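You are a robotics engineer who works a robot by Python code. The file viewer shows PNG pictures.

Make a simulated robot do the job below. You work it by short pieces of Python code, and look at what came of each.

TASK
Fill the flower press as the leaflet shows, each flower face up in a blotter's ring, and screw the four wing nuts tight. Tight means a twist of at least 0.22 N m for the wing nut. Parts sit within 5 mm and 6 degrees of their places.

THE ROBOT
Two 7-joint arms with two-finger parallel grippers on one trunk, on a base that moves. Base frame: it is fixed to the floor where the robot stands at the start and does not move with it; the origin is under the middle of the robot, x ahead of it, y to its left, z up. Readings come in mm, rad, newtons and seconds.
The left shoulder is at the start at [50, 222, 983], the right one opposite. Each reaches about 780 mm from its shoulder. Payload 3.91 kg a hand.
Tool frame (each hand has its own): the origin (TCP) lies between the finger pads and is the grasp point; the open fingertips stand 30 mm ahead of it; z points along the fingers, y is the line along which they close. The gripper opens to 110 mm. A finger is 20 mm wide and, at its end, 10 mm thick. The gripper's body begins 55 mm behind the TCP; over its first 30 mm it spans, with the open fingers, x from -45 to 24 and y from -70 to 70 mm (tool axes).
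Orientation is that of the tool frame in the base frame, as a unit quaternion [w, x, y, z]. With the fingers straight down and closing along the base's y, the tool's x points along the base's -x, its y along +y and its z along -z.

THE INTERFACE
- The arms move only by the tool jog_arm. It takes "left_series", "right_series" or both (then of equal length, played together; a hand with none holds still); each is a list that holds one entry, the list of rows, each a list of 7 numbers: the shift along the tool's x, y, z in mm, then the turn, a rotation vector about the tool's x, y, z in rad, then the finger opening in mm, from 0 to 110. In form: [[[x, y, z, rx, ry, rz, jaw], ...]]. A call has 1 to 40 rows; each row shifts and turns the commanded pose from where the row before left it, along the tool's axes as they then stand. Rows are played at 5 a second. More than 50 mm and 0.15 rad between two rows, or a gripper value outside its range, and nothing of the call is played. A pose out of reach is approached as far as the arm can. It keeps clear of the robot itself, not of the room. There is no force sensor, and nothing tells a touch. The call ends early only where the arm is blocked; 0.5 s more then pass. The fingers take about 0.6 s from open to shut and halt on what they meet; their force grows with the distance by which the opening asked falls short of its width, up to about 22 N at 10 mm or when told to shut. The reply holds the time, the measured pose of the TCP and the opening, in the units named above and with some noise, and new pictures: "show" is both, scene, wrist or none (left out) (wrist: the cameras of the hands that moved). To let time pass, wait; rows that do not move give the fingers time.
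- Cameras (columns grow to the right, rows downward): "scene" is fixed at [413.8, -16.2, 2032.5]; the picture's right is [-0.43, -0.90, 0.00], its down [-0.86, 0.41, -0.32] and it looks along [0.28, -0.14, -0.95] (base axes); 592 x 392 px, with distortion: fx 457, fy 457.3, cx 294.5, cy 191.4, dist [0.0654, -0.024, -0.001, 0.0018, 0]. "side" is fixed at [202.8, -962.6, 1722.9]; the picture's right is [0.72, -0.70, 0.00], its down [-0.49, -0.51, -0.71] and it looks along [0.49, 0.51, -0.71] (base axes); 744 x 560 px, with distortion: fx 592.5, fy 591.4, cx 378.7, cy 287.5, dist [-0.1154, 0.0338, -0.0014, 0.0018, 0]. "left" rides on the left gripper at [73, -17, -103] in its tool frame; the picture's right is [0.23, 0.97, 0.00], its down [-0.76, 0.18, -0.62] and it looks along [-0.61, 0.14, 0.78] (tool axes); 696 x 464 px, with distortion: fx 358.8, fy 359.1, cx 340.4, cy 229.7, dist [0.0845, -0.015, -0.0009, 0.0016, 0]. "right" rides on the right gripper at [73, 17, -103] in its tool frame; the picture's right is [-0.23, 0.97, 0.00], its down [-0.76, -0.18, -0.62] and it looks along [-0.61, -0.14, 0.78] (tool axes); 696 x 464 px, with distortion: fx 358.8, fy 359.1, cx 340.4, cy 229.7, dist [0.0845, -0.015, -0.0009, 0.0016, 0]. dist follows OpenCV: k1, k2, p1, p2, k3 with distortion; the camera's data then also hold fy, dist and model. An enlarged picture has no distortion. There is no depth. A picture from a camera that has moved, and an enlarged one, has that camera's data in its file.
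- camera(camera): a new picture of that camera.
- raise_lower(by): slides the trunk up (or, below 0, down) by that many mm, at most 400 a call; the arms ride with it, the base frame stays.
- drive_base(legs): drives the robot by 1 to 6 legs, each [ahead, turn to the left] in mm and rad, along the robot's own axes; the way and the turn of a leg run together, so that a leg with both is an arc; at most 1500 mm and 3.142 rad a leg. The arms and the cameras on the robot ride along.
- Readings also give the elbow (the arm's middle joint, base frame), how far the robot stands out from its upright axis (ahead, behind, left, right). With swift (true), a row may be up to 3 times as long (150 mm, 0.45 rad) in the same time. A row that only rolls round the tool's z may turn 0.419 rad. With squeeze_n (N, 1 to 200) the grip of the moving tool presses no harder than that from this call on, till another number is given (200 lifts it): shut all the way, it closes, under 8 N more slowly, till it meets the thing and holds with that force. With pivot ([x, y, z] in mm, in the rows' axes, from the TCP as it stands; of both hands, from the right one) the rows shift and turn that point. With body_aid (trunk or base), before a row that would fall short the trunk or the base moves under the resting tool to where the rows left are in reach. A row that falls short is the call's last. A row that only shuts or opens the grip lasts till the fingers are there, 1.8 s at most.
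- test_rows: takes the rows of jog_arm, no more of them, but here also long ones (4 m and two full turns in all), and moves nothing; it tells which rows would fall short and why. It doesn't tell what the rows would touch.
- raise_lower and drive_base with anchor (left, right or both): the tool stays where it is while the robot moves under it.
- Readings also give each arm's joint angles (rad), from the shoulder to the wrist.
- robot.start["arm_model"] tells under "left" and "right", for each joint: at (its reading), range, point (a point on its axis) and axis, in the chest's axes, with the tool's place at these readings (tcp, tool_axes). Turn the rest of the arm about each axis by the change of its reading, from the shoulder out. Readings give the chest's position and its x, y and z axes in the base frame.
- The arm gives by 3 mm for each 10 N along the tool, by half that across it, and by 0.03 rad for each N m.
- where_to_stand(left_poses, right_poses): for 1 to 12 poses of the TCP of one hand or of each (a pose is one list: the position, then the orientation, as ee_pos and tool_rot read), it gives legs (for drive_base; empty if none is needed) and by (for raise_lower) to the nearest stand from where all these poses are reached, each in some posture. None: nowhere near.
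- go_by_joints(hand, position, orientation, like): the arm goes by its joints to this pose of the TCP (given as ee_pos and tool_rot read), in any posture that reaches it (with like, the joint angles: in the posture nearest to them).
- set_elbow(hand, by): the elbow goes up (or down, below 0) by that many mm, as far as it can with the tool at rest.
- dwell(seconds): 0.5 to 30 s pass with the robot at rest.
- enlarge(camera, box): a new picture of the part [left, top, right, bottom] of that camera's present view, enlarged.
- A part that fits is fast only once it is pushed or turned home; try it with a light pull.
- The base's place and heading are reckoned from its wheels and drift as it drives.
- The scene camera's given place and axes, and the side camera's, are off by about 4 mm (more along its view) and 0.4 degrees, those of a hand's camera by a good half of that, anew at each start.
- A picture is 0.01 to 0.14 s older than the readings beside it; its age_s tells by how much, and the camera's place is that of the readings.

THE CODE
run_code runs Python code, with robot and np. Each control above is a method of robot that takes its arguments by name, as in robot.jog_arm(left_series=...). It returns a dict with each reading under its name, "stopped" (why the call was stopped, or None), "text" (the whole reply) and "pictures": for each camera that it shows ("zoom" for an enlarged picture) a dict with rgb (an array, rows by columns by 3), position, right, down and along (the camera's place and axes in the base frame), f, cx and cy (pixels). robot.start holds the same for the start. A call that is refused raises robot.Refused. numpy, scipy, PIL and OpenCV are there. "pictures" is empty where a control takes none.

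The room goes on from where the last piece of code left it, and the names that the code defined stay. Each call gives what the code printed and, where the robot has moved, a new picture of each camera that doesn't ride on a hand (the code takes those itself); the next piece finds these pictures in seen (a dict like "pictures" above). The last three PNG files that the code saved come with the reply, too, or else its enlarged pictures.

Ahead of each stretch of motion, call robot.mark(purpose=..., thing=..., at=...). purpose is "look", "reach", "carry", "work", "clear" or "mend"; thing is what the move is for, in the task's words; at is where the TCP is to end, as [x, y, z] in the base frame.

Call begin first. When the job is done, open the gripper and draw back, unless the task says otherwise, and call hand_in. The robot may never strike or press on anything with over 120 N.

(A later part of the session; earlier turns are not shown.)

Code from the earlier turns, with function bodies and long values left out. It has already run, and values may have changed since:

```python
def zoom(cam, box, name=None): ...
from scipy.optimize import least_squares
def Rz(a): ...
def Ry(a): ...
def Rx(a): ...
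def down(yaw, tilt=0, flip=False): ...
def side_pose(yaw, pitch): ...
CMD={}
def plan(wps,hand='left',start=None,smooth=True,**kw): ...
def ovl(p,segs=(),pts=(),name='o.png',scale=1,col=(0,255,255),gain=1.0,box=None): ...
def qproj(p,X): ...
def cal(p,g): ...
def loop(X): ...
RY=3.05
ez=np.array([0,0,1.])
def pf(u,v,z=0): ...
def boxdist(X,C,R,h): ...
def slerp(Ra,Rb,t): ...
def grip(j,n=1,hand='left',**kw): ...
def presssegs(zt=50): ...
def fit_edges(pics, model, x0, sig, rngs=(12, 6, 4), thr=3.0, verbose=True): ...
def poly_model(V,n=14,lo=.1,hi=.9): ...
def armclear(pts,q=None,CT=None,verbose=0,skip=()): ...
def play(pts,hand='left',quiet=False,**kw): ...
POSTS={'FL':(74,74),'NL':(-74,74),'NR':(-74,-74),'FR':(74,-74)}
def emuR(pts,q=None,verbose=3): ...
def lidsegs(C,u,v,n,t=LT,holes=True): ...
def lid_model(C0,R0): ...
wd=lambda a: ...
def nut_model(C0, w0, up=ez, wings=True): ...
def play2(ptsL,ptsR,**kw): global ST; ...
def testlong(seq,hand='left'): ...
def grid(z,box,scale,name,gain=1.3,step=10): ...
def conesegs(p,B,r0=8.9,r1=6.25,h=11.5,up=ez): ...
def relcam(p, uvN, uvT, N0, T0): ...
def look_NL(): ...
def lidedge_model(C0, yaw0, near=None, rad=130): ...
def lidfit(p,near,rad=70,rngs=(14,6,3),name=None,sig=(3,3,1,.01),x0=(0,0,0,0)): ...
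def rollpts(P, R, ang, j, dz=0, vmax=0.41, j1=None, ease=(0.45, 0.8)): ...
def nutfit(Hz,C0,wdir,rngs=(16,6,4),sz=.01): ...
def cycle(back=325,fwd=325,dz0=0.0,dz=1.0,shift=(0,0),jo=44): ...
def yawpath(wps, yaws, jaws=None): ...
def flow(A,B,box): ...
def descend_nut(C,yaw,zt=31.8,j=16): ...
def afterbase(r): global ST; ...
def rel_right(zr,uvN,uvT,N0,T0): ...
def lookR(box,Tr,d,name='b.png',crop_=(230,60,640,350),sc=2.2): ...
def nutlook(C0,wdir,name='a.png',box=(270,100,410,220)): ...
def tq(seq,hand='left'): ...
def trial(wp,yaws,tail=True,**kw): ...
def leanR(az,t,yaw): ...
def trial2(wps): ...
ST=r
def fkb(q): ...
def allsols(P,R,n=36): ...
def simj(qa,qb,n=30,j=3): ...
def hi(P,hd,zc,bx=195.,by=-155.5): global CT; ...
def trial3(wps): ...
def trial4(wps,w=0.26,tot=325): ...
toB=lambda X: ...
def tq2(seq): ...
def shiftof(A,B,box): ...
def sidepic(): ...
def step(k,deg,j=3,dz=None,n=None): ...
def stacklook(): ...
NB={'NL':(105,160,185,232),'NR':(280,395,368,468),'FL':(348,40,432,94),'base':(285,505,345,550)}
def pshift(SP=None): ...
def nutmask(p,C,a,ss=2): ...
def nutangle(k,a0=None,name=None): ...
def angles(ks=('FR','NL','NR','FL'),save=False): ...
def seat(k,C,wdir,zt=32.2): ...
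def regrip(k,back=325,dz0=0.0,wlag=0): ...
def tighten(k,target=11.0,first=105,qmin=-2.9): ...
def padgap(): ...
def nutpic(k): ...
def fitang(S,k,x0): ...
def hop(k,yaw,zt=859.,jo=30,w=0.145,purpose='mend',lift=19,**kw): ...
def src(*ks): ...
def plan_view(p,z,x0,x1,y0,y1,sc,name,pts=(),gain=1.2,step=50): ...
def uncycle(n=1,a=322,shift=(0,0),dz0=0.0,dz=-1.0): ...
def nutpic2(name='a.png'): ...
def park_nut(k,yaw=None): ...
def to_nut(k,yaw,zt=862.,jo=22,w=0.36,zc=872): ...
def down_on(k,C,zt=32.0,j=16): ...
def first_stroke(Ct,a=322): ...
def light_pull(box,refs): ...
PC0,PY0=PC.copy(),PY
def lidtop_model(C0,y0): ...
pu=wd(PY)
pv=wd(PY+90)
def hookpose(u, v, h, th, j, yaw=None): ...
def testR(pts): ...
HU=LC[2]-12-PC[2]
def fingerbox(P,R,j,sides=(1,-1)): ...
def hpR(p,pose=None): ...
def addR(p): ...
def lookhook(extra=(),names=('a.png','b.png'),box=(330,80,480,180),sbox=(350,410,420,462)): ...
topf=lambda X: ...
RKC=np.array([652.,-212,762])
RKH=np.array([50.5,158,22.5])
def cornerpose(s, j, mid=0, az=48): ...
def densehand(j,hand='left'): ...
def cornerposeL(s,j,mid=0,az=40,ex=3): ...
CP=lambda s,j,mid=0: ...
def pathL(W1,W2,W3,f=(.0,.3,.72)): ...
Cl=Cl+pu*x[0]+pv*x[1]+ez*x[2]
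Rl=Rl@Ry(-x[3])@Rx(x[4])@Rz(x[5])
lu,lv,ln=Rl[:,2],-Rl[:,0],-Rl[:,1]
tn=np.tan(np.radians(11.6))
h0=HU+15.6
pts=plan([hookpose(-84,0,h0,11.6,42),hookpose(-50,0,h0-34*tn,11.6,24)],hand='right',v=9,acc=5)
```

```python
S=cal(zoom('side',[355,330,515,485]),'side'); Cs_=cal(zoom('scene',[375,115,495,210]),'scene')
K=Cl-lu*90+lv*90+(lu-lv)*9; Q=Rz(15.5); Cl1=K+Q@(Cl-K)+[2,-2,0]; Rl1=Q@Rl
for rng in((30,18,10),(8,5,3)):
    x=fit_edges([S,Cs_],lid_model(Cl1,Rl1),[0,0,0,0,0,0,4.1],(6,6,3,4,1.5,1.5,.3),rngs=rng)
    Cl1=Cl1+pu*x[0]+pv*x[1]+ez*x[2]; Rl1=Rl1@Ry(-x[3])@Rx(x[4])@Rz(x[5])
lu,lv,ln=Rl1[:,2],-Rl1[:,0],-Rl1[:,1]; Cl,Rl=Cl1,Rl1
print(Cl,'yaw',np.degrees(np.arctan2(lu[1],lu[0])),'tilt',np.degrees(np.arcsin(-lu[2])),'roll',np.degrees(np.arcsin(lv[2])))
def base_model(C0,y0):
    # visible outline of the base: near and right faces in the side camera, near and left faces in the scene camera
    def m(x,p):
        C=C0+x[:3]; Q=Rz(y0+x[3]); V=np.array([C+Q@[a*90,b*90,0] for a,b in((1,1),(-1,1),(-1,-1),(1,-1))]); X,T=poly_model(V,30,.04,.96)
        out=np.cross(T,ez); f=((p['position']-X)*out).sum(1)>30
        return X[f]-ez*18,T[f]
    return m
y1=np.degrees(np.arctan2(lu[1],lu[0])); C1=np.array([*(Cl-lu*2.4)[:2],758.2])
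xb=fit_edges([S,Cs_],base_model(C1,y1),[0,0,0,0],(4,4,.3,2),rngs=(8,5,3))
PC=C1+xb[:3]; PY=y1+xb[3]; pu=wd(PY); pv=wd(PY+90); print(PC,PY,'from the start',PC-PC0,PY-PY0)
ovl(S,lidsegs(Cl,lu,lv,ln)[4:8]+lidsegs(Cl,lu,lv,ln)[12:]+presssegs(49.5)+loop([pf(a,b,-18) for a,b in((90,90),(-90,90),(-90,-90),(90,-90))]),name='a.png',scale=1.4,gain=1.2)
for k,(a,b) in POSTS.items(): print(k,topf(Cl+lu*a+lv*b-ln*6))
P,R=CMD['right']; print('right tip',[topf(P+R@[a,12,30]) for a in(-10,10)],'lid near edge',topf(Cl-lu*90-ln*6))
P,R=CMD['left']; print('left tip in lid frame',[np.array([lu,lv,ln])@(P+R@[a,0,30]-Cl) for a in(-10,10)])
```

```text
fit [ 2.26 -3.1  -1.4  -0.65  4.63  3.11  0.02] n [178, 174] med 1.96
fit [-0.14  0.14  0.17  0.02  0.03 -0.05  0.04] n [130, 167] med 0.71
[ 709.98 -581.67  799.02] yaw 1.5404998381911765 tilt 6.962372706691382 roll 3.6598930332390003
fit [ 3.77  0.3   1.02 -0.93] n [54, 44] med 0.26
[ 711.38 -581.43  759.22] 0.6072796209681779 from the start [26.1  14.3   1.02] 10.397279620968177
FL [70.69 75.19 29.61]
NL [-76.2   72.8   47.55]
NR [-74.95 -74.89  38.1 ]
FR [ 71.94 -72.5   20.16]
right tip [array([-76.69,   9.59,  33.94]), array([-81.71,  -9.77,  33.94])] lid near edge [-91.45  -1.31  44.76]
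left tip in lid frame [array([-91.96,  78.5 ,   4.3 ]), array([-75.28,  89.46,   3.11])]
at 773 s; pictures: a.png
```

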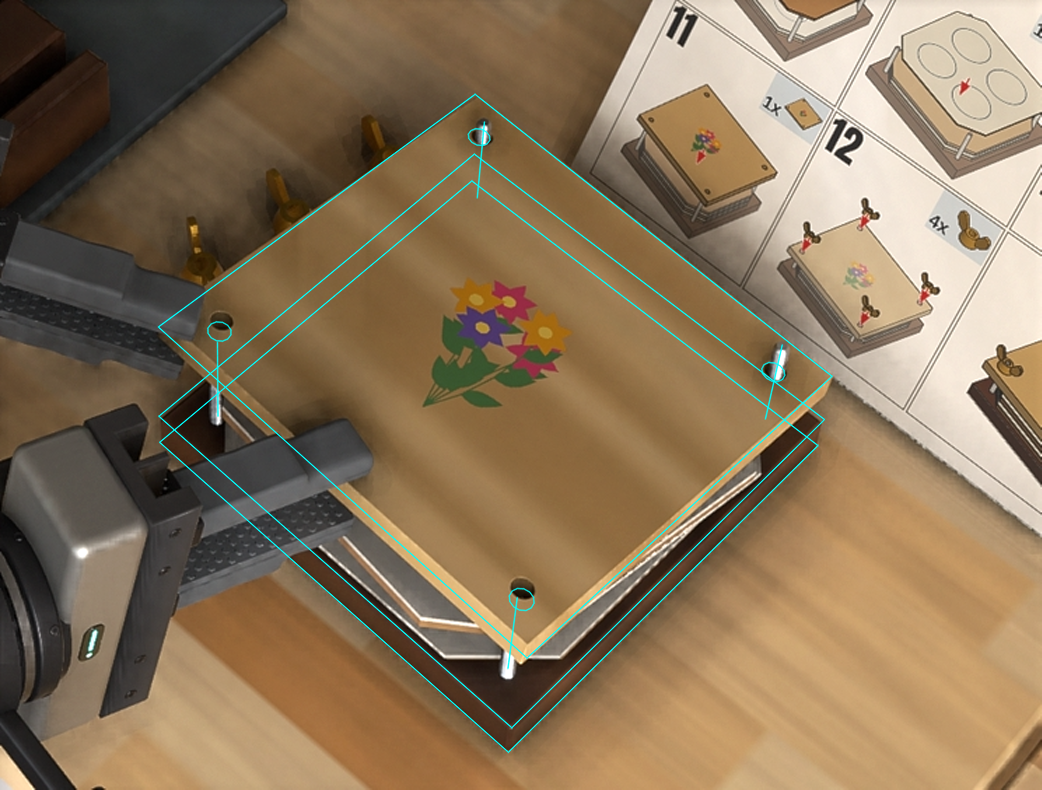

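```python
pk={'FL':(483,132),'NL':(222,321),'NR':(522,589),'FR':(778,368)}
def lidpose(x):
    R_=side_pose(x[3],x[4])@Rz(x[5]); return np.array(x[:3]),R_
def f(x):
    C_,R_=lidpose(x); r=[qproj(S,C_+R_[:,2]*a-R_[:,0]*b-R_[:,1]*6)[0]-np.array(pk[k])/1.4 for k,(a,b) in POSTS.items()]
    return np.concatenate(r+[[(x[2]-800.4)*.7,(x[4]-11.5)*.5,x[5]*.5]])
s=least_squares(f,[710,-578,800,2,11.5,0]); print(s.x,s.fun.round(1)); Cl,Rl=lidpose(s.x)
x=fit_edges([S,Cs_],lid_model(Cl,Rl),[0,0,0,0,0,0,4.1],(3,3,3,2,1.5,1.5,.05),rngs=(5,4,3))
Cl=Cl+pu*x[0]+pv*x[1]+ez*x[2]; Rl=Rl@Ry(-x[3])@Rx(x[4])@Rz(x[5]); lu,lv,ln=Rl[:,2],-Rl[:,0],-Rl[:,1]
print(Cl,'yaw',np.degrees(np.arctan2(lu[1],lu[0])),'tilt',np.degrees(np.arcsin(-lu[2])),'roll',np.degrees(np.arcsin(lv[2])))
y1=np.degrees(np.arctan2(lu[1],lu[0])); C1=np.array([*(Cl-lu*2.2)[:2],758.2])
def base_top(C0,y0):
    def m(x,p):
        C=C0+x[:3]; Q=Rz(y0+x[3]); V=np.array([C+Q@[a*90,b*90,0] for a,b in((1,1),(-1,1),(-1,-1),(1,-1))]); X,T=poly_model(V,30,.04,.96)
        out=np.cross(T,ez); f=((p['position']-X)*out).sum(1)>30
        return X[f]-ez*18,T[f]
    return m
xb=fit_edges([S],base_top(C1,y1),[0,0,0,0],(2,2,.01,1),rngs=(6,4,3))
PC=C1+xb[:3]; PY=y1+xb[3]; pu=wd(PY); pv=wd(PY+90); print(PC,PY,'from the start',PC-PC0,PY-PY0)
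ovl(S,lidsegs(Cl,lu,lv,ln)[4:8]+lidsegs(Cl,lu,lv,ln)[12:]+presssegs(49.5)+loop([pf(a,b,-18) for a,b in((90,90),(-90,90),(-90,-90),(90,-90))]),name='a.png',scale=1.4,gain=1.2)
for k,(a,b) in POSTS.items(): print(k,topf(Cl+lu*a+lv*b-ln*6))
P,R=CMD['right']; print('right tip',[topf(P+R@[a,12,30]) for a in(-10,10)],'lid near edge',topf(Cl-lu*90-ln*6))
P,R=CMD['left']; print('left tip in lid frame',[np.array([lu,lv,ln])@(P+R@[a,0,30]-Cl) for a in(-10,10)])
Z=hpR(zoom('right',[330,100,420,160],'b.png'))
```

```text
[ 711.6  -581.65  801.09    0.91    7.68    3.05] [ 0.7  0.6  0.1  0.   0.2 -0.1 -0.9 -0.3  0.5 -1.9  1.5]
fit [ 0.33  0.6  -1.32  0.15 -0.99 -0.03  4.07] n [169, 173] med 0.62
[ 711.93 -581.05  799.77] yaw 1.115670466377495 tilt 8.654345589037522 roll 3.0207199339216855
fit [ 1.9   0.01  0.   -0.51] n [53] med 0.04
[ 711.65 -581.08  758.2 ] 0.6100870097042024 from the start [26.37 14.65  0.  ] 10.400087009704201
FL [72.47 74.88 28.41]
NL [-73.84  73.59  50.68]
NR [-73.72 -74.21  42.88]
FR [ 72.59 -72.91  20.61]
right tip [array([-76.96,   9.25,  34.96]), array([-81.98, -10.11,  34.96])] lid near edge [-89.6   -0.45  49.19]
left tip in lid frame [array([-94.59,  77.  ,   1.39]), array([-77.97,  88.11,   0.8 ])]
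at 773 s; pictures: a.png, b.png
```

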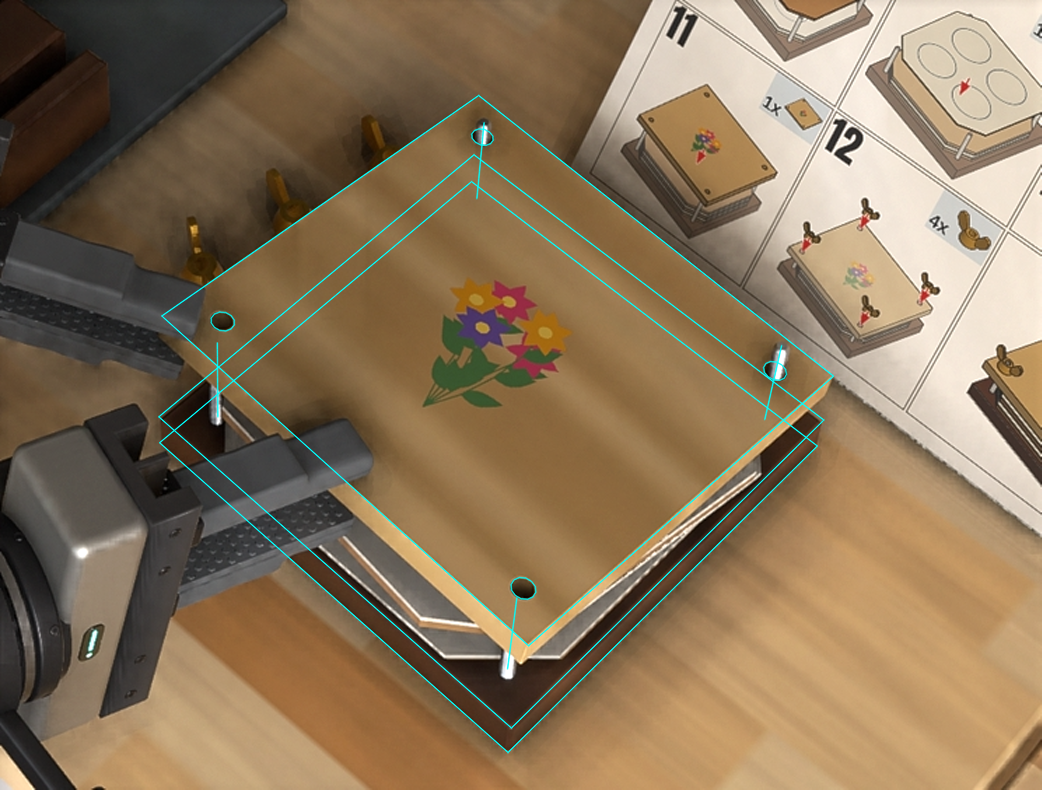

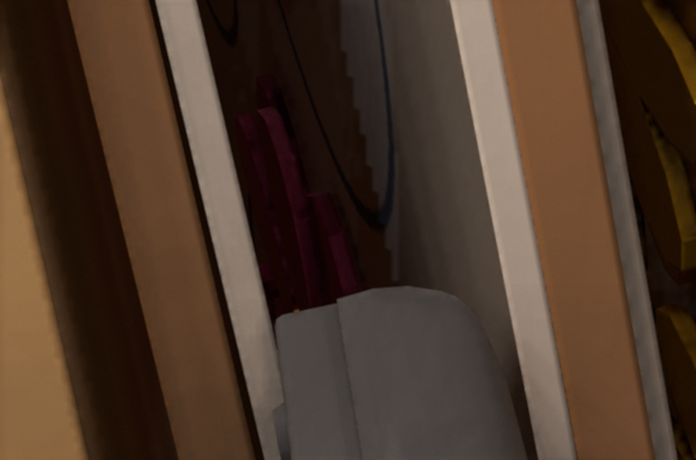

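```python
P,R=CMD['right']; Pa,Ra,_=hookpose(-86.5,0,37.5,9.5,34)
mid=hookpose(-84.5,0,36,10.8,30,yaw=PY-10)
pts=plan([mid,(Pa,Ra,34)],hand='right',v=8,acc=5,w=0.06); print(len(pts),testR(pts))
r=play(pts,'right')
Z,S=lookhook(sbox=(335,360,505,490),box=(260,40,500,240))
```

```text
6 every row is in reach
t=775.2 P [ 600.9 -581.5  822.6] dP [2.53 0.78 5.18] dR [-0.25 -0.15 -0.19] jaw 34.1 q [ 1.05  0.14 -1.48  1.09  0.1   0.1  -0.59] elb [ 136. -546.  923.] chest z 1070.3
at 775 s; pictures: scene, side, a.png, b.png
```

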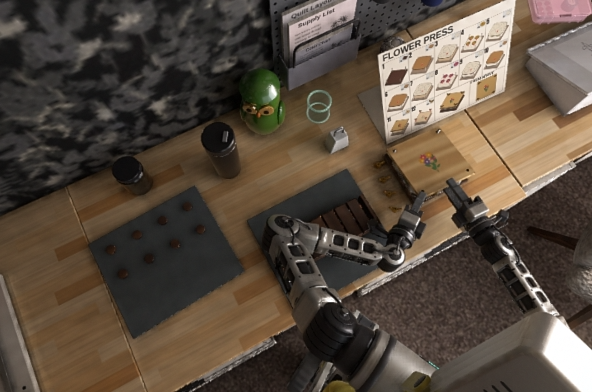

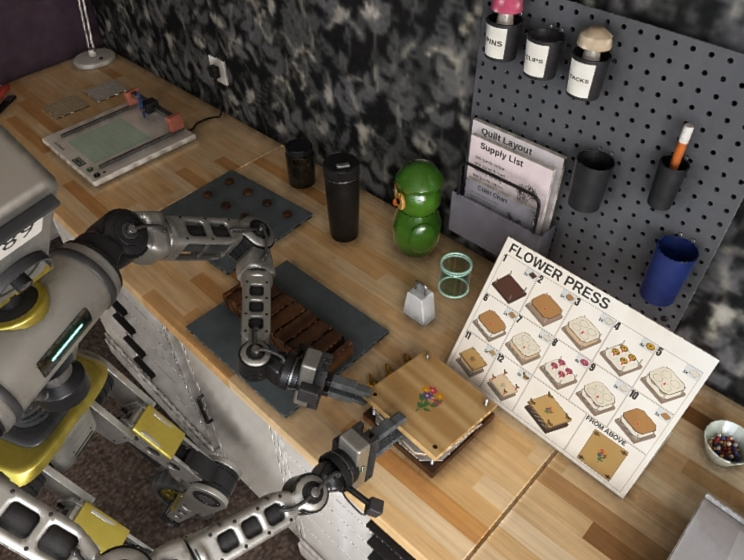

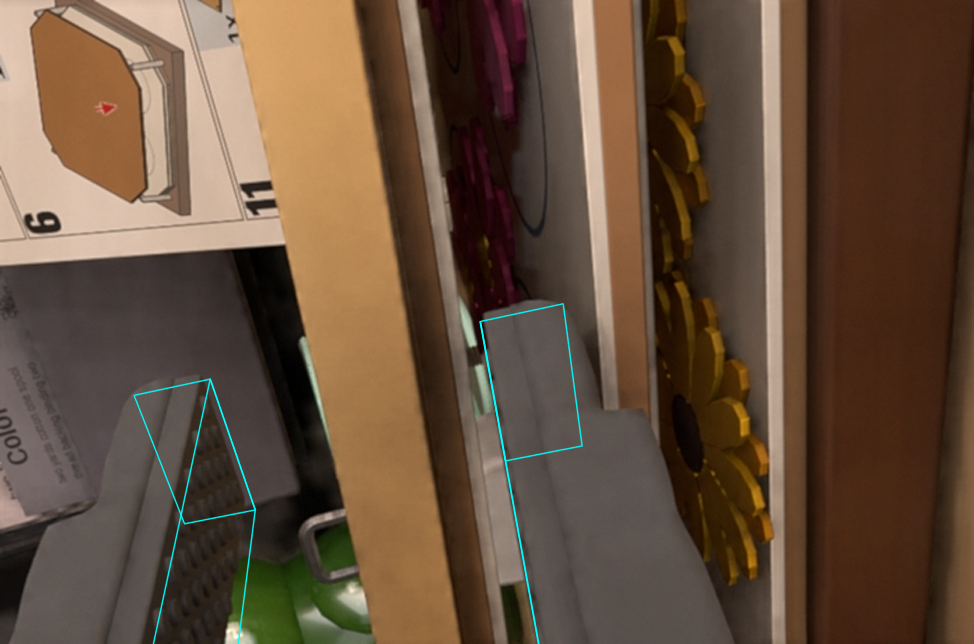

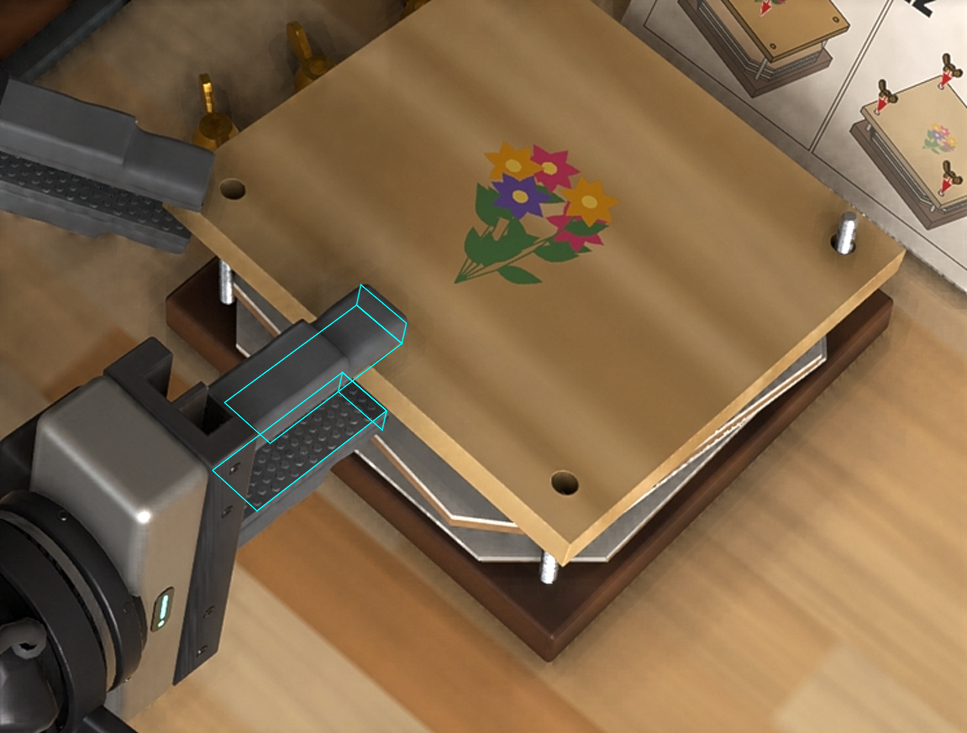

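```python
NB['base2']=(380,440,520,540)
def basepic(): return zoom('side',[400,420,480,480])['rgb']
BP0=basepic()
def basecheck(): print('base shift px',shiftof(BP0,basepic(),(200,330,420,540)))
tn=np.tan(np.radians(8.7))
pts=plan([hookpose(-80,0,37.5-6.5*tn,9.5,34),hookpose(-72.5,0,37.5-14*tn+0.7,9.5,34)],hand='right',v=4,acc=3)
r=play(pts,'right'); basecheck()
Z,S=lookhook(sbox=(335,360,505,490),box=(320,90,470,220))
```

```text
t=776.7 P [ 613.1 -583.2  821.5] dP [ 0.73 -1.07  5.52] dR [-0.25 -0.15 -0.19] jaw 34.1 q [ 1.06  0.09 -1.48  1.02  0.1   0.12 -0.58] elb [ 150. -540.  926.] chest z 1070.3
base shift px (array([-0.08,  0.01]), 1.0)
at 777 s; pictures: scene, side, a.png, b.png
```

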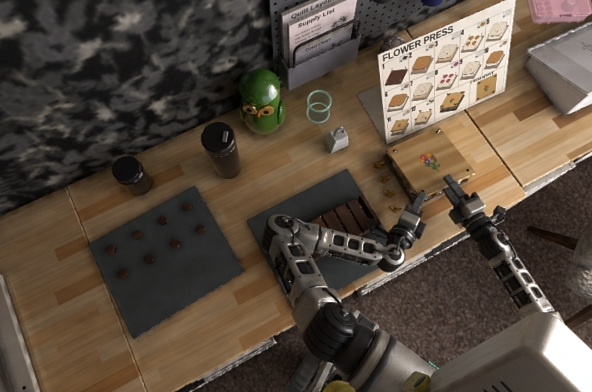

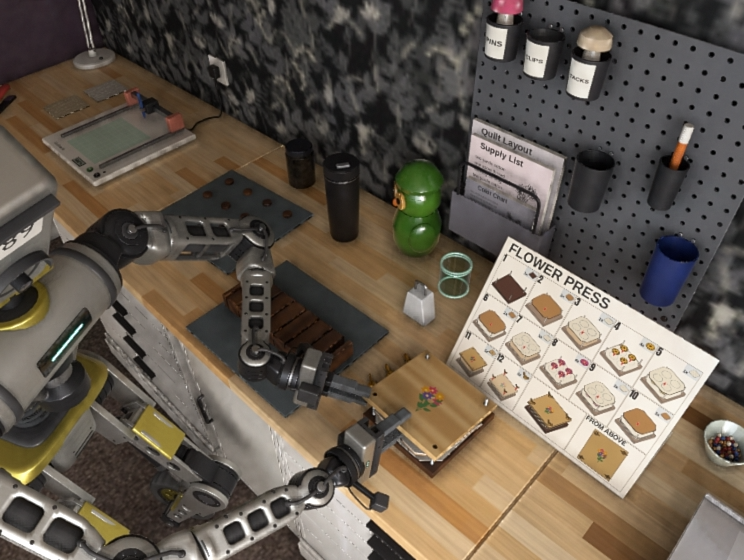

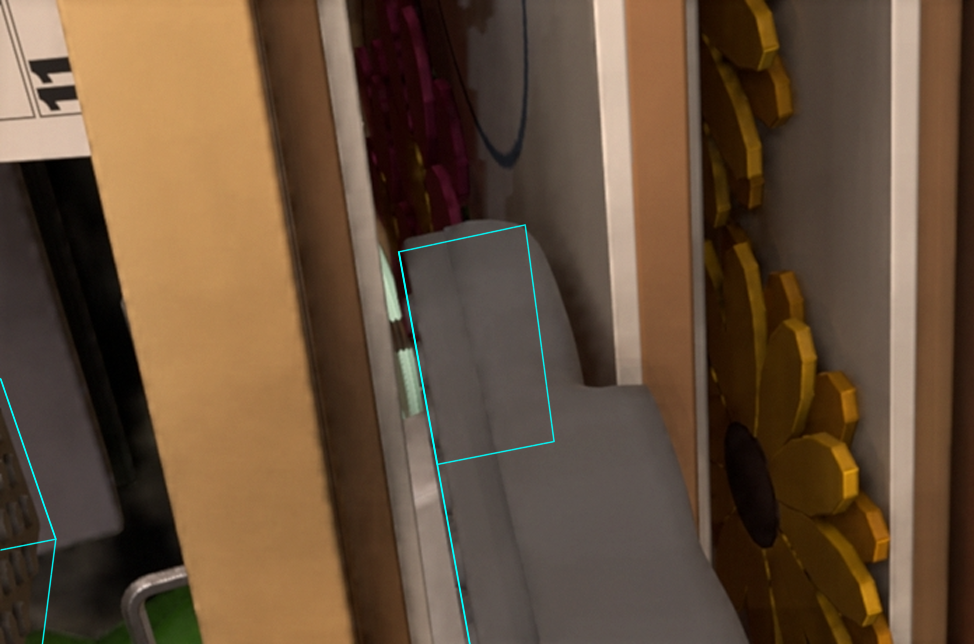

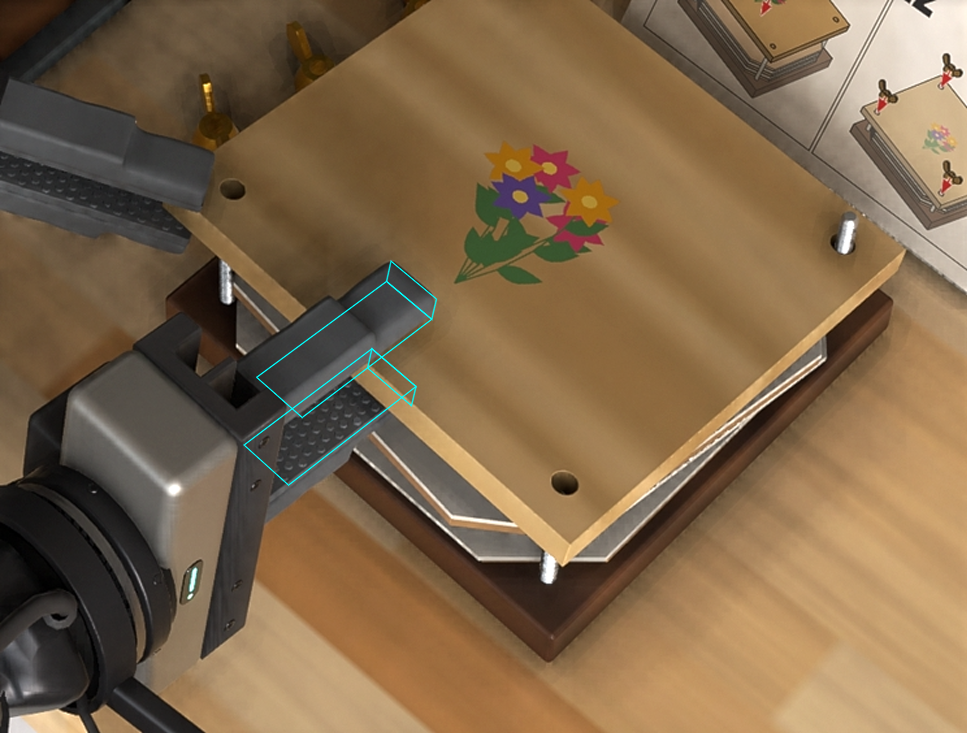

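```python
hh=lambda u:37.5-(u+86.5)*tn+0.7+3.0
r=play(plan([hookpose(-72,0,hh(-72)-0.3,9.5,34),hookpose(-63,0,hh(-63),9.5,34)],hand='right',v=3,acc=3),'right')
sh=shiftof(BP0,basepic(),(200,330,420,540)); print(sh)
if np.linalg.norm(sh[0])<3:
    r=play(plan([hookpose(-51,0,hh(-51),9.5,34)],hand='right',v=4,acc=3),'right'); basecheck()
Z,S=lookhook(sbox=(335,360,505,490),box=(260,40,500,240))
```

```text
t=777.9 P [ 622.9 -581.9  822.3] dP [1.03 0.13 4.78] dR [-0.14  0.19 -0.2 ] jaw 34.6 q [ 1.07  0.05 -1.49  0.96  0.1   0.13 -0.57] elb [ 159. -535.  932.] chest z 1070.3
(array([-0.03, -0.19]), 0.97)
t=779.2 P [ 633.7 -581.4  820.1] dP [-0.17  0.5   4.41] dR [-0.19  0.14 -0.13] jaw 34.5 q [ 1.08 -0.   -1.5   0.87  0.1   0.17 -0.56] elb [ 176. -527.  933.] chest z 1070.3
base shift px (array([ 0.01, -0.19]), 0.97)
at 779 s; pictures: scene, side, a.png, b.png
```

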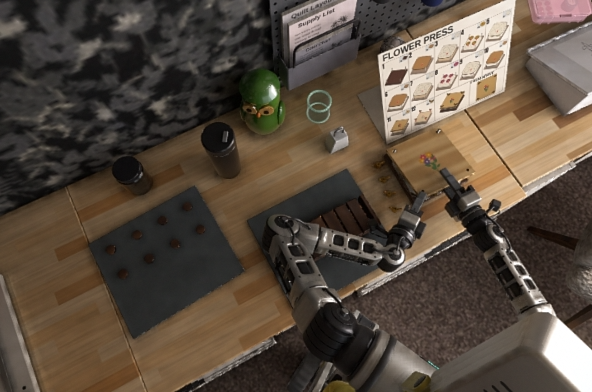

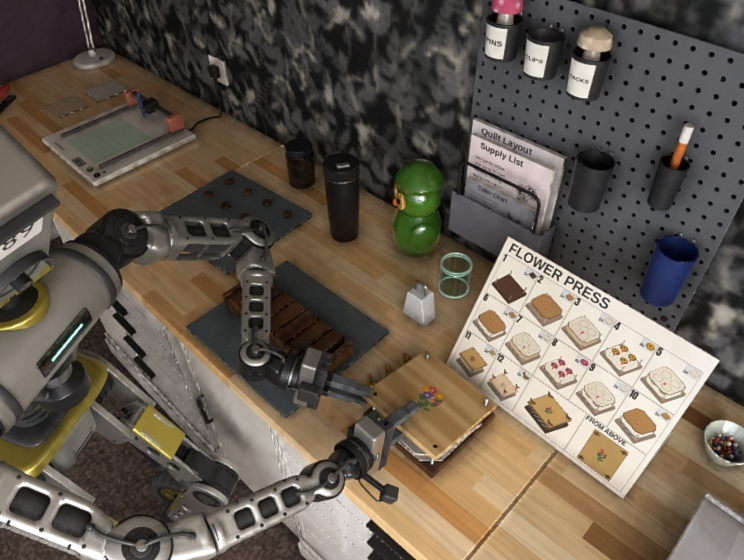

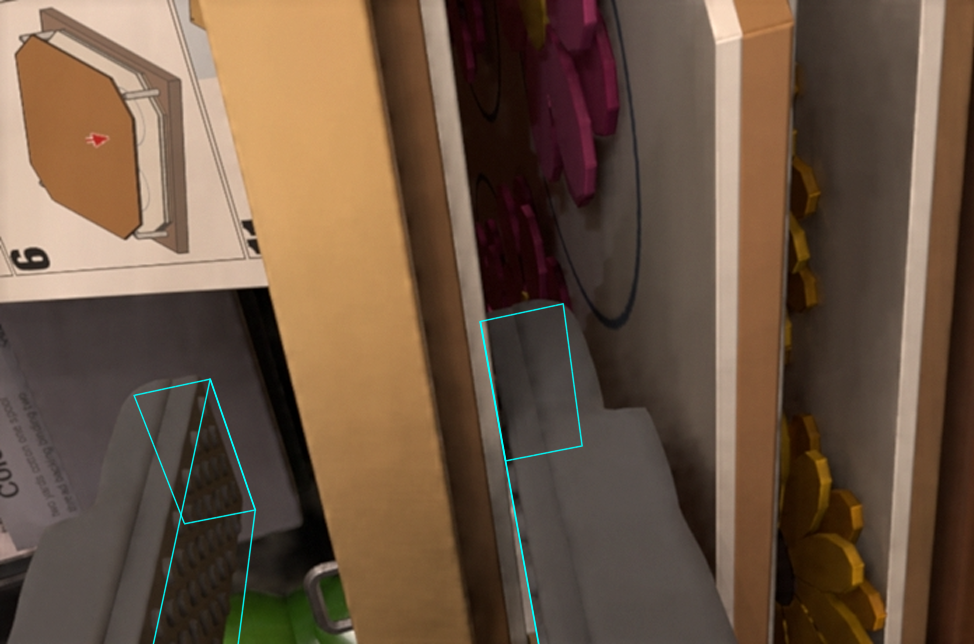

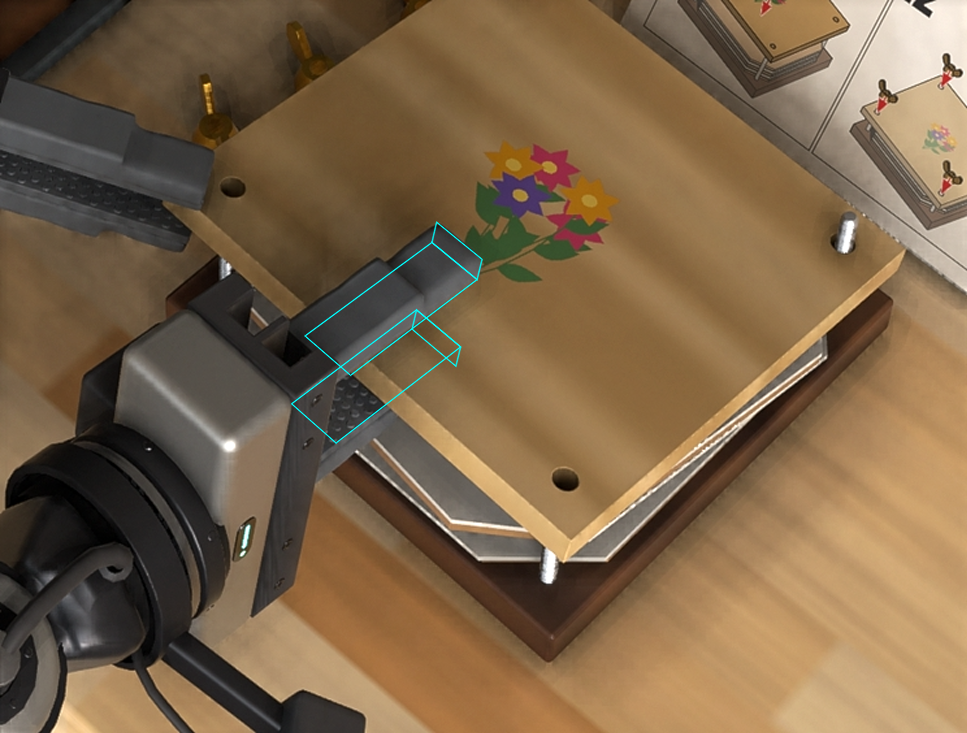

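```python
P,R=CMD['left']; Rw=down(-55,30,True); Pw=np.array([715.,-490,945])
P1=P-R[:,2]*24+ez*1
ptsL=[(P,R,28),(P,R,28)]+plan([(P1,R,28),(P1-R[:,2]*6+ez*45,slerp(R,Rw,.12),34),(np.array([640.,-460,930]),slerp(R,Rw,.6),50),(Pw,Rw,58)],start=(P,R,28),v=36,acc=9)
print(len(ptsL),tq(ptsL)); o=armclear(ptsL,verbose=4)
HR=CMD['right'][0]+densehand(34,'right')@CMD['right'][1].T
print([ (float(boxdist(P_+densehand(j_)@R_.T,RKC+[0,0,3],Rz(RY),RKH).min().round()),float(np.linalg.norm((P_+densehand(j_)@R_.T)[:,None]-HR[None],axis=2).min().round())) for P_,R_,j_ in ptsL[:12]])
robot.mark(purpose='clear',thing='lid',at=[float(v) for v in Pw])
r=play(ptsL)
robot.mark(purpose='mend',thing='lid',at=[float(v) for v in hookpose(-51,0,hh(-51),9.5,18)[0]])
r=play([hookpose(-51,0,hh(-51),9.5,28),hookpose(-51,0,hh(-51),9.5,21),(*hookpose(-51,0,hh(-51),9.5,18)[:2],0)],'right'); r=grip(0,1,'right'); basecheck()
Z,S=lookhook(sbox=(335,330,525,490),box=(260,40,500,240))
```

```text
19 every row is in reach
1 [ 610. -476.  825.] [ 0.67  0.91 -1.31  2.12 -0.51 -1.23  0.19] [669. -88. 918.] 0.0
5 [ 594. -453.  855.] [ 0.69  1.   -1.3   2.29 -0.4  -1.27  0.03] [679. -72. 937.] 0.0
9 [ 609. -454.  912.] [ 0.96  1.16 -1.18  2.37  0.29 -1.13 -0.69] [700. -58. 999.] 0.0
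13 [ 649. -462.  933.] [ 1.18  1.15 -1.13  2.17  0.89 -1.19 -1.52] [ 707.  -71. 1026.] 0.0
17 [ 702. -484.  944.] [ 1.31  0.99 -1.12  1.82  1.09 -1.44 -2.21] [ 706. -124. 1033.] 0.0
19 [ 715. -490.  945.] [ 1.33  0.94 -1.12  1.74  1.09 -1.48 -2.34] [ 705. -137. 1034.] 0.0
arm clearance (1000000000.0,) max err 0.0 end elbow [ 705. -137. 1034.] q [ 1.33  0.94 -1.12  1.74  1.09 -1.48 -2.34]
[(7.0, 50.0), (7.0, 50.0), (8.0, 51.0), (15.0, 55.0), (44.0, 53.0), (65.0, 52.0), (81.0, 54.0), (95.0, 56.0), (105.0, 59.0), (109.0, 62.0), (115.0, 64.0), (124.0, 66.0)]
t=783.8 P [ 714.7 -489.9  945. ] dP [-0.3  0.1 -0. ] dR [0.15 0.29 0.24] jaw 57.4 q [ 1.54  0.98 -1.4   1.73  1.19 -1.37 -2.28] elb [ 710. -127. 1065.] chest z 1070.2
t=784.6 P [ 633.4 -580.6  812.7] dP [0.85 1.32 4.9 ] dR [-0.19  0.37 -0.13] jaw 17.6 q [ 1.07 -0.01 -1.5   0.86  0.1   0.17 -0.57] elb [ 175. -526.  928.] chest z 1070.2
t=784.9 P [ 633.4 -580.6  812.2] dP [0.85 1.32 4.4 ] dR [-0.14  0.42 -0.2 ] jaw 17.6 q [ 1.07 -0.01 -1.5   0.86  0.1   0.17 -0.57] elb [ 176. -525.  928.] chest z 1070.2
base shift px (array([ 1.22, -0.46]), 0.92)
at 786 s; pictures: scene, side, a.png, b.png
```

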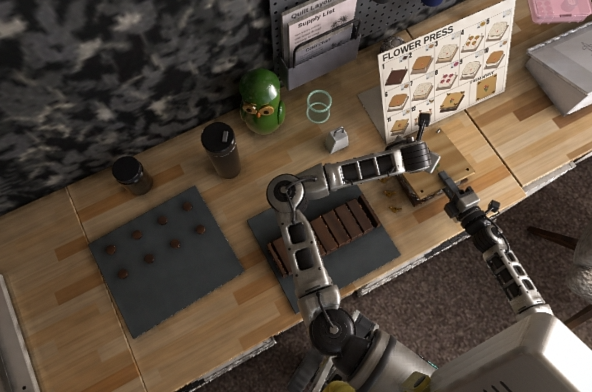

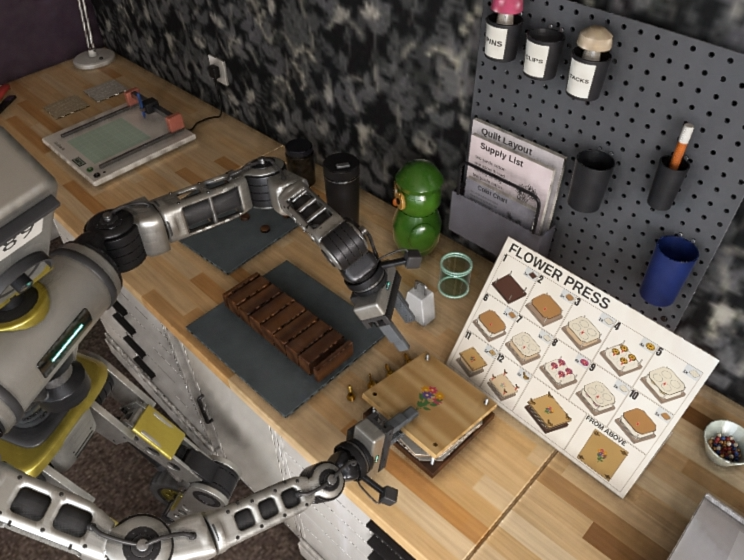

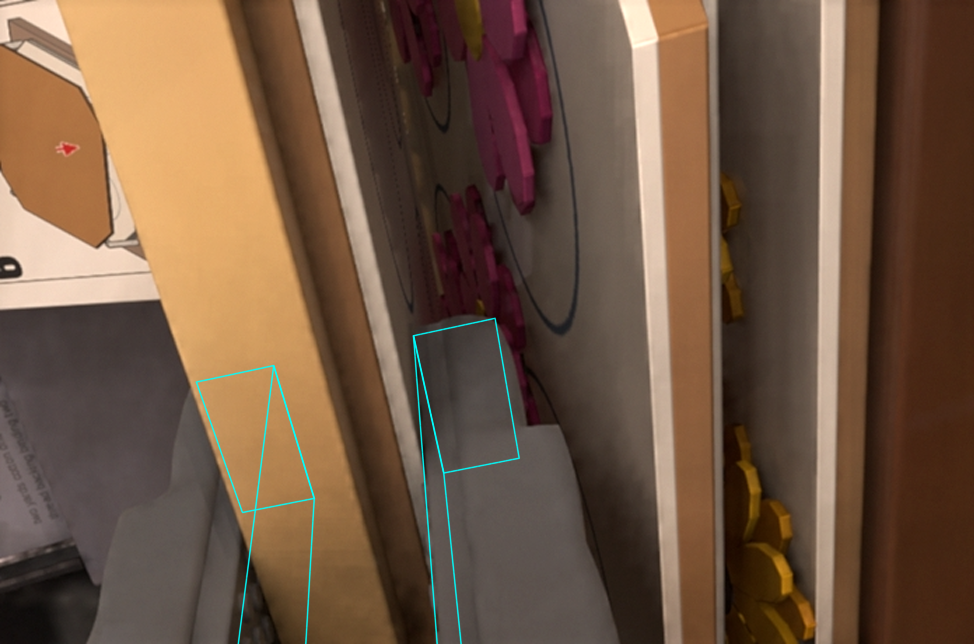

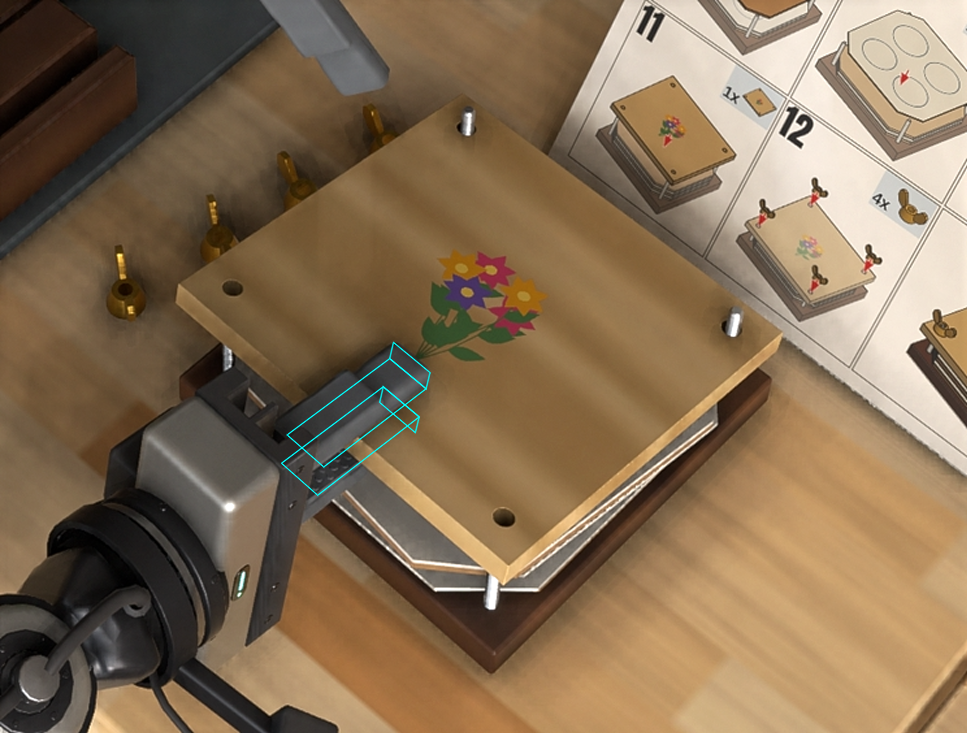

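```python
P,R=CMD['right']
r=play(plan([(P-pu*23.5+ez*1,R,0)],hand='right',v=6,acc=3)+[(P-pu*22.3+ez*1,R,0)],'right')
S=cal(zoom('side',[345,335,510,490]),'side'); Cs_=cal(zoom('scene',[375,120,495,215]),'scene')
def fitlid(pics,C_,R_,rngs=(8,5,3),sig=(3,3,3,2,1.5,1.5,.05)):
    x=fit_edges(pics,lid_model(C_,R_),[0,0,0,0,0,0,4.1],sig,rngs=rngs)
    C_=C_+pu*x[0]+pv*x[1]+ez*x[2]; R_=R_@Ry(-x[3])@Rx(x[4])@Rz(x[5]); u_,v_=R_[:,2],-R_[:,0]
    print('lid',C_,'yaw',np.degrees(np.arctan2(u_[1],u_[0])).round(2),'tilt',np.degrees(np.arcsin(-u_[2])).round(2),'roll',np.degrees(np.arcsin(v_[2])).round(2)); return C_,R_
P,R=CMD['right']; Cl,Rl=fitlid([S],P+R@[0,-3,82],R,rngs=(10,6,3),sig=(3,3,1,2,1,1,.05)); lu,lv,ln=Rl[:,2],-Rl[:,0],-Rl[:,1]
xb=fit_edges([S],base_top(PC-pu*22,PY),[0,0,0,0],(3,3,.01,1.5),rngs=(12,5,3))
PC=PC-pu*22+xb[:3]; PY=PY+xb[3]; pu=wd(PY); pv=wd(PY+90); print(PC,PY,'from the start',PC-PC0,PY-PY0)
for k,(a,b) in POSTS.items(): print(k,topf(Cl+lu*a+lv*b-ln*6))
print('lid in tool',R.T@(Cl-P))
ovl(S,lidsegs(Cl,lu,lv,ln)[4:8]+lidsegs(Cl,lu,lv,ln)[12:]+presssegs(49.5)+loop([pf(a,b,-18) for a,b in((90,90),(-90,90),(-90,-90),(90,-90))]),name='a.png',scale=1.4,gain=1.2)
```

```text
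t=789.5 P [ 610.7 -582.2  814.6] dP [ 0.45 -0.04  5.8 ] dR [-0.13  0.08 -0.08] jaw 17.6 q [ 1.05  0.09 -1.48  1.    0.09  0.13 -0.58] elb [ 151. -534.  921.] chest z 1070.2
fit [-8.67 -5.03 15.56  1.22 -0.93  1.31  0.01] n [149] med 0.34
lid [ 683.   -586.41  813.78] yaw 1.85 tilt 10.43 roll 1.49
fit [-0.21  2.1   0.    0.32] n [52] med 0.12
[ 689.44 -579.21  758.2 ] 0.9293324295594081 from the start [ 4.17 16.52  0.  ] 10.719332429559408
FL [64.29 68.19 38.21]
NL [-81.25  65.85  65.  ]
NR [-79.57 -82.09  61.14]
FR [ 65.96 -79.75  34.36]
lid in tool [  5.03 -16.91  70.88]
at 790 s; pictures: scene, side, a.png
```

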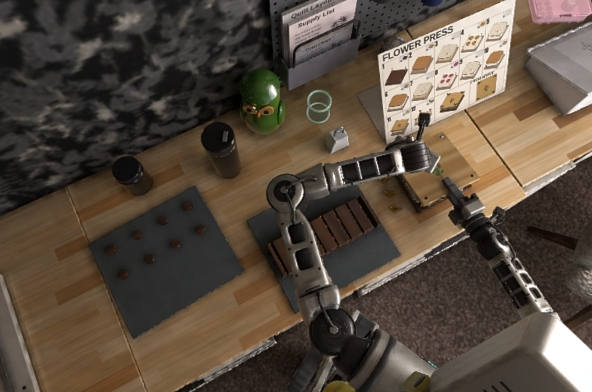

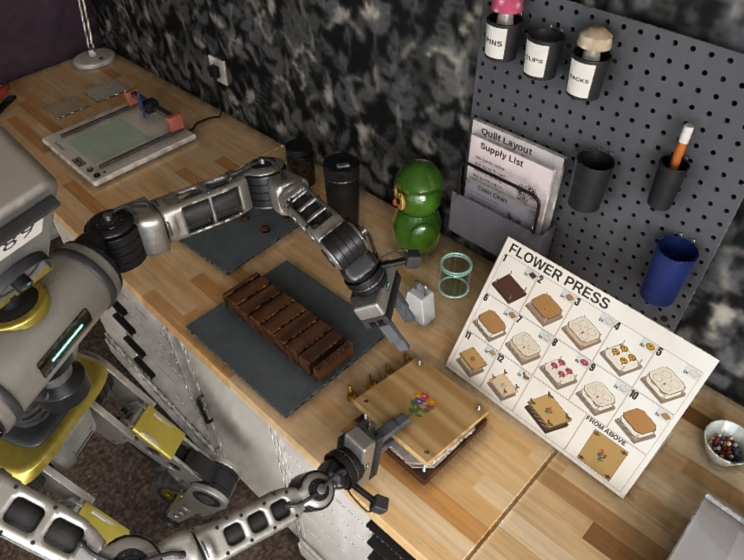

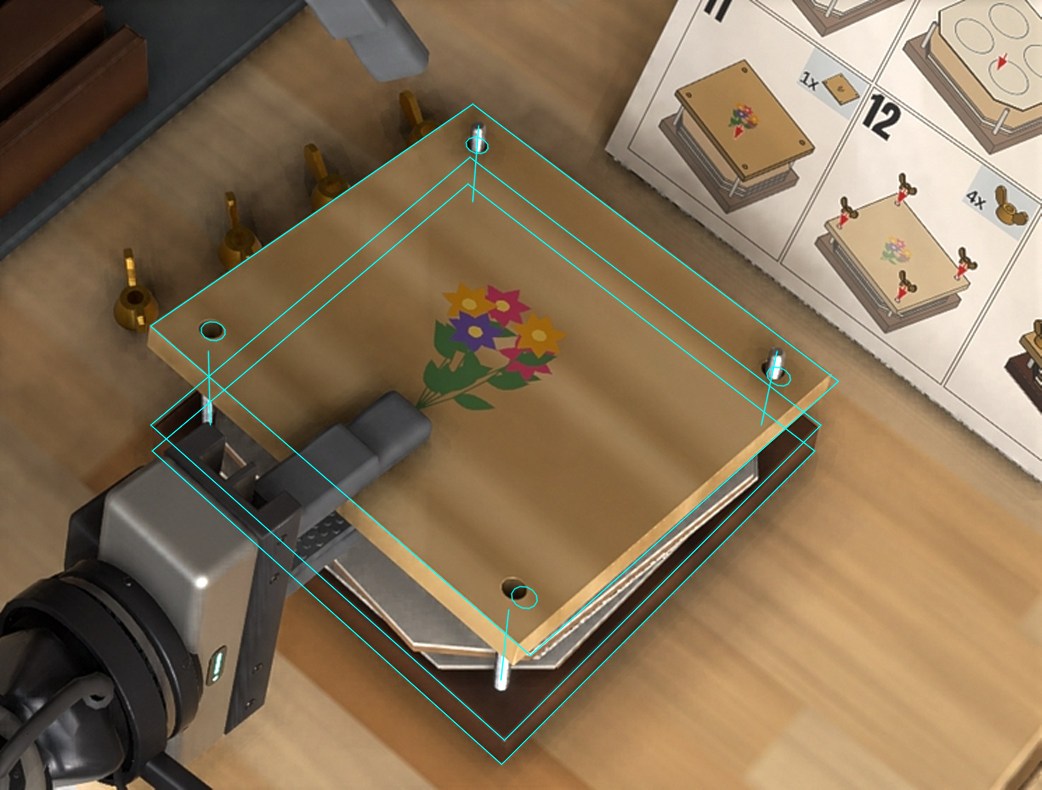

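```python
BP0=basepic()
P,R=CMD['right']; FH=np.array([0,3,156.]); F0=P+R@FH
def aboutF(dz,th,F0=F0): R_=side_pose(PYh,th); return F0+ez*dz-R_@FH,R_,0
PYh=np.degrees(np.arctan2(R[1,2],R[0,2]))
pts=plan([aboutF(8,7),aboutF(16,4.6),aboutF(24,3)],hand='right',v=4,acc=3,w=0.02)
r=play(pts,'right'); sh=shiftof(BP0,basepic(),(200,330,420,540)); print(sh)
if np.linalg.norm(sh[0])<6:
    r=play(plan([aboutF(36,2.5),aboutF(56,2)],hand='right',v=8,acc=4),'right'); basecheck()
zoom('side',[345,335,510,490],'a.png'); zoom('right',[200,0,560,240],'b.png')
```

```text
t=793.5 P [ 608.1 -581.5  818.7] dP [0.11 0.68 3.45] dR [-0.15  0.95  0.37] jaw 17.6 q [ 0.95  0.07 -1.34  0.98  0.05  0.22 -0.68] elb [ 148. -525.  898.] chest z 1070.1
(array([-0.54,  4.22]), 0.96)
t=795.2 P [ 608.8 -582.1  847.8] dP [0.98 0.08 3.27] dR [0.07 0.58 0.13] jaw 17.6 q [ 0.99  0.11 -1.34  1.07  0.06  0.16 -0.65] elb [ 141. -535.  910.] chest z 1070.2
base shift px (array([-0.43,  3.64]), 0.87)
at 796 s; pictures: scene, side, a.png, b.png
```

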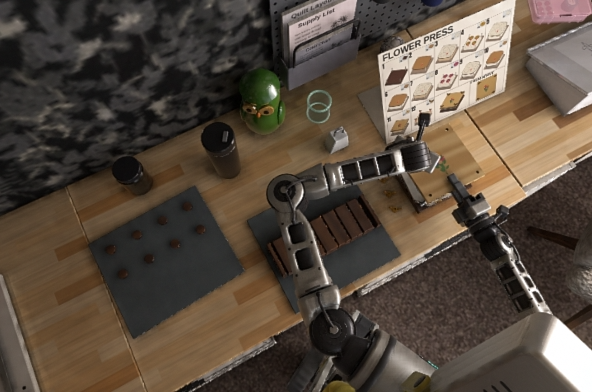

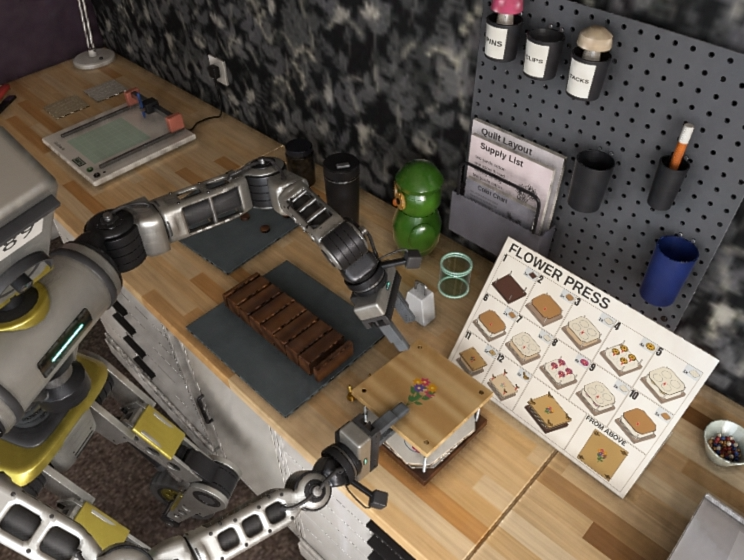

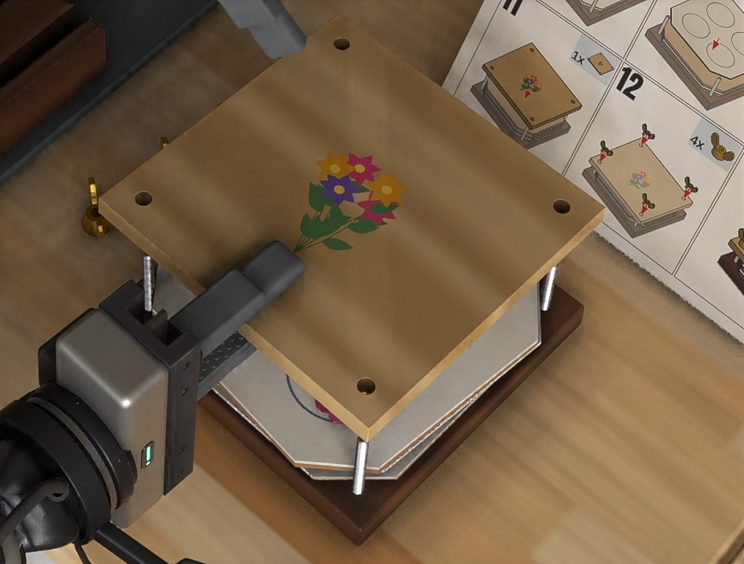

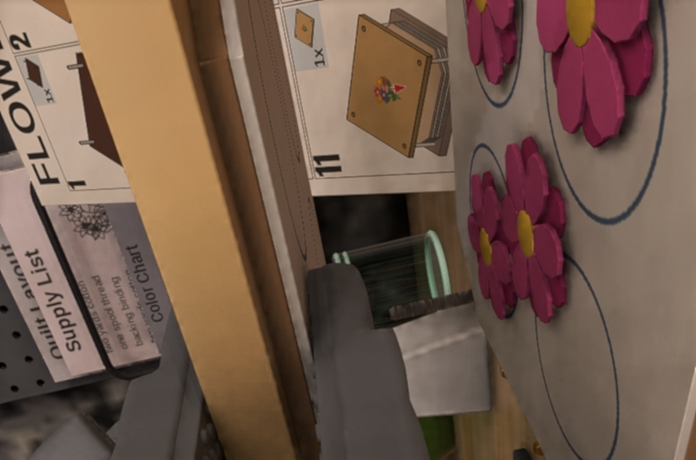

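```python
P,R=CMD['right']; TP=6.5; Rk=side_pose(RY,TP); ZRK=786.0
def parkpose(dz=0,dx=0,j=0,th=TP):
    R_=side_pose(RY,th); Pk=np.array([566.+dx,-283.,0]); Pk[2]=ZRK+9/np.cos(np.radians(th))+(708-566)*np.tan(np.radians(th))+dz; return Pk,R_,j
Pk=parkpose(16)[0]
pts=plan([(P+[-14,70,8],slerp(R,Rk,.3),0),(np.array([570,-330,852.]),slerp(R,Rk,.9),0),(Pk,Rk,0)],hand='right',v=36,acc=8)
s=testR(pts+plan([parkpose(0)],hand='right',start=pts[-1])); print(len(pts),s); o=emuR(pts,verbose=4)
if 'every' in s:
    robot.mark(purpose='mend',thing='lid',at=[float(v) for v in parkpose(0)[0]])
    r=play(pts,'right'); P,R=CMD['right']
    Q=[[RKC+Rz(RY)@(RKH*[a,b,c])+[0,0,1.5] for a,b in((1,1),(-1,1),(-1,-1),(1,-1))] for c in(1,-1)]; rks=loop(Q[0])+loop(Q[1])
    Z=hpR(zoom('right',[280,0,580,220])); ovl(Z,rks+fingerbox(P,R,18),name='a.png',scale=1.3,gain=1.3)
    S=cal(zoom('side',[190,270,390,440]),'side'); ovl(S,rks+fingerbox(P,R,18),name='b.png',scale=1.3,gain=1.3)
```

```text
13 every row is in reach
1 [ 606. -575.  846.] [ 0.96  0.11 -1.31  1.09  0.05  0.15 -0.68] E [ 136. -531.  902.] W [ 416. -577.  853.] 0.0
5 [ 589. -480.  853.] [ 0.8   0.15 -1.28  1.47 -0.01 -0.15 -0.76] E [ 112. -511.  868.] W [ 399. -485.  865.] 0.0
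9 [ 572. -347.  852.] [ 0.55  0.03 -1.3   1.72 -0.19 -0.46 -0.85] E [ 113. -444.  819.] W [ 383. -356.  871.] 0.0
13 [ 566. -283.  827.] [ 0.37 -0.05 -1.35  1.7  -0.38 -0.48 -0.85] E [ 111. -390.  796.] W [ 377. -293.  849.] 0.0
t=800.8 P [ 566.8 -283.2  829.1] dP [ 0.8  -0.2   1.86] dR [-0.34  0.32  0.24] jaw 17.6 q [ 0.39 -0.05 -1.35  1.71 -0.36 -0.5  -0.86] elb [ 114. -393.  798.] chest z 1069.8
at 801 s; pictures: scene, side, a.png, b.png
```

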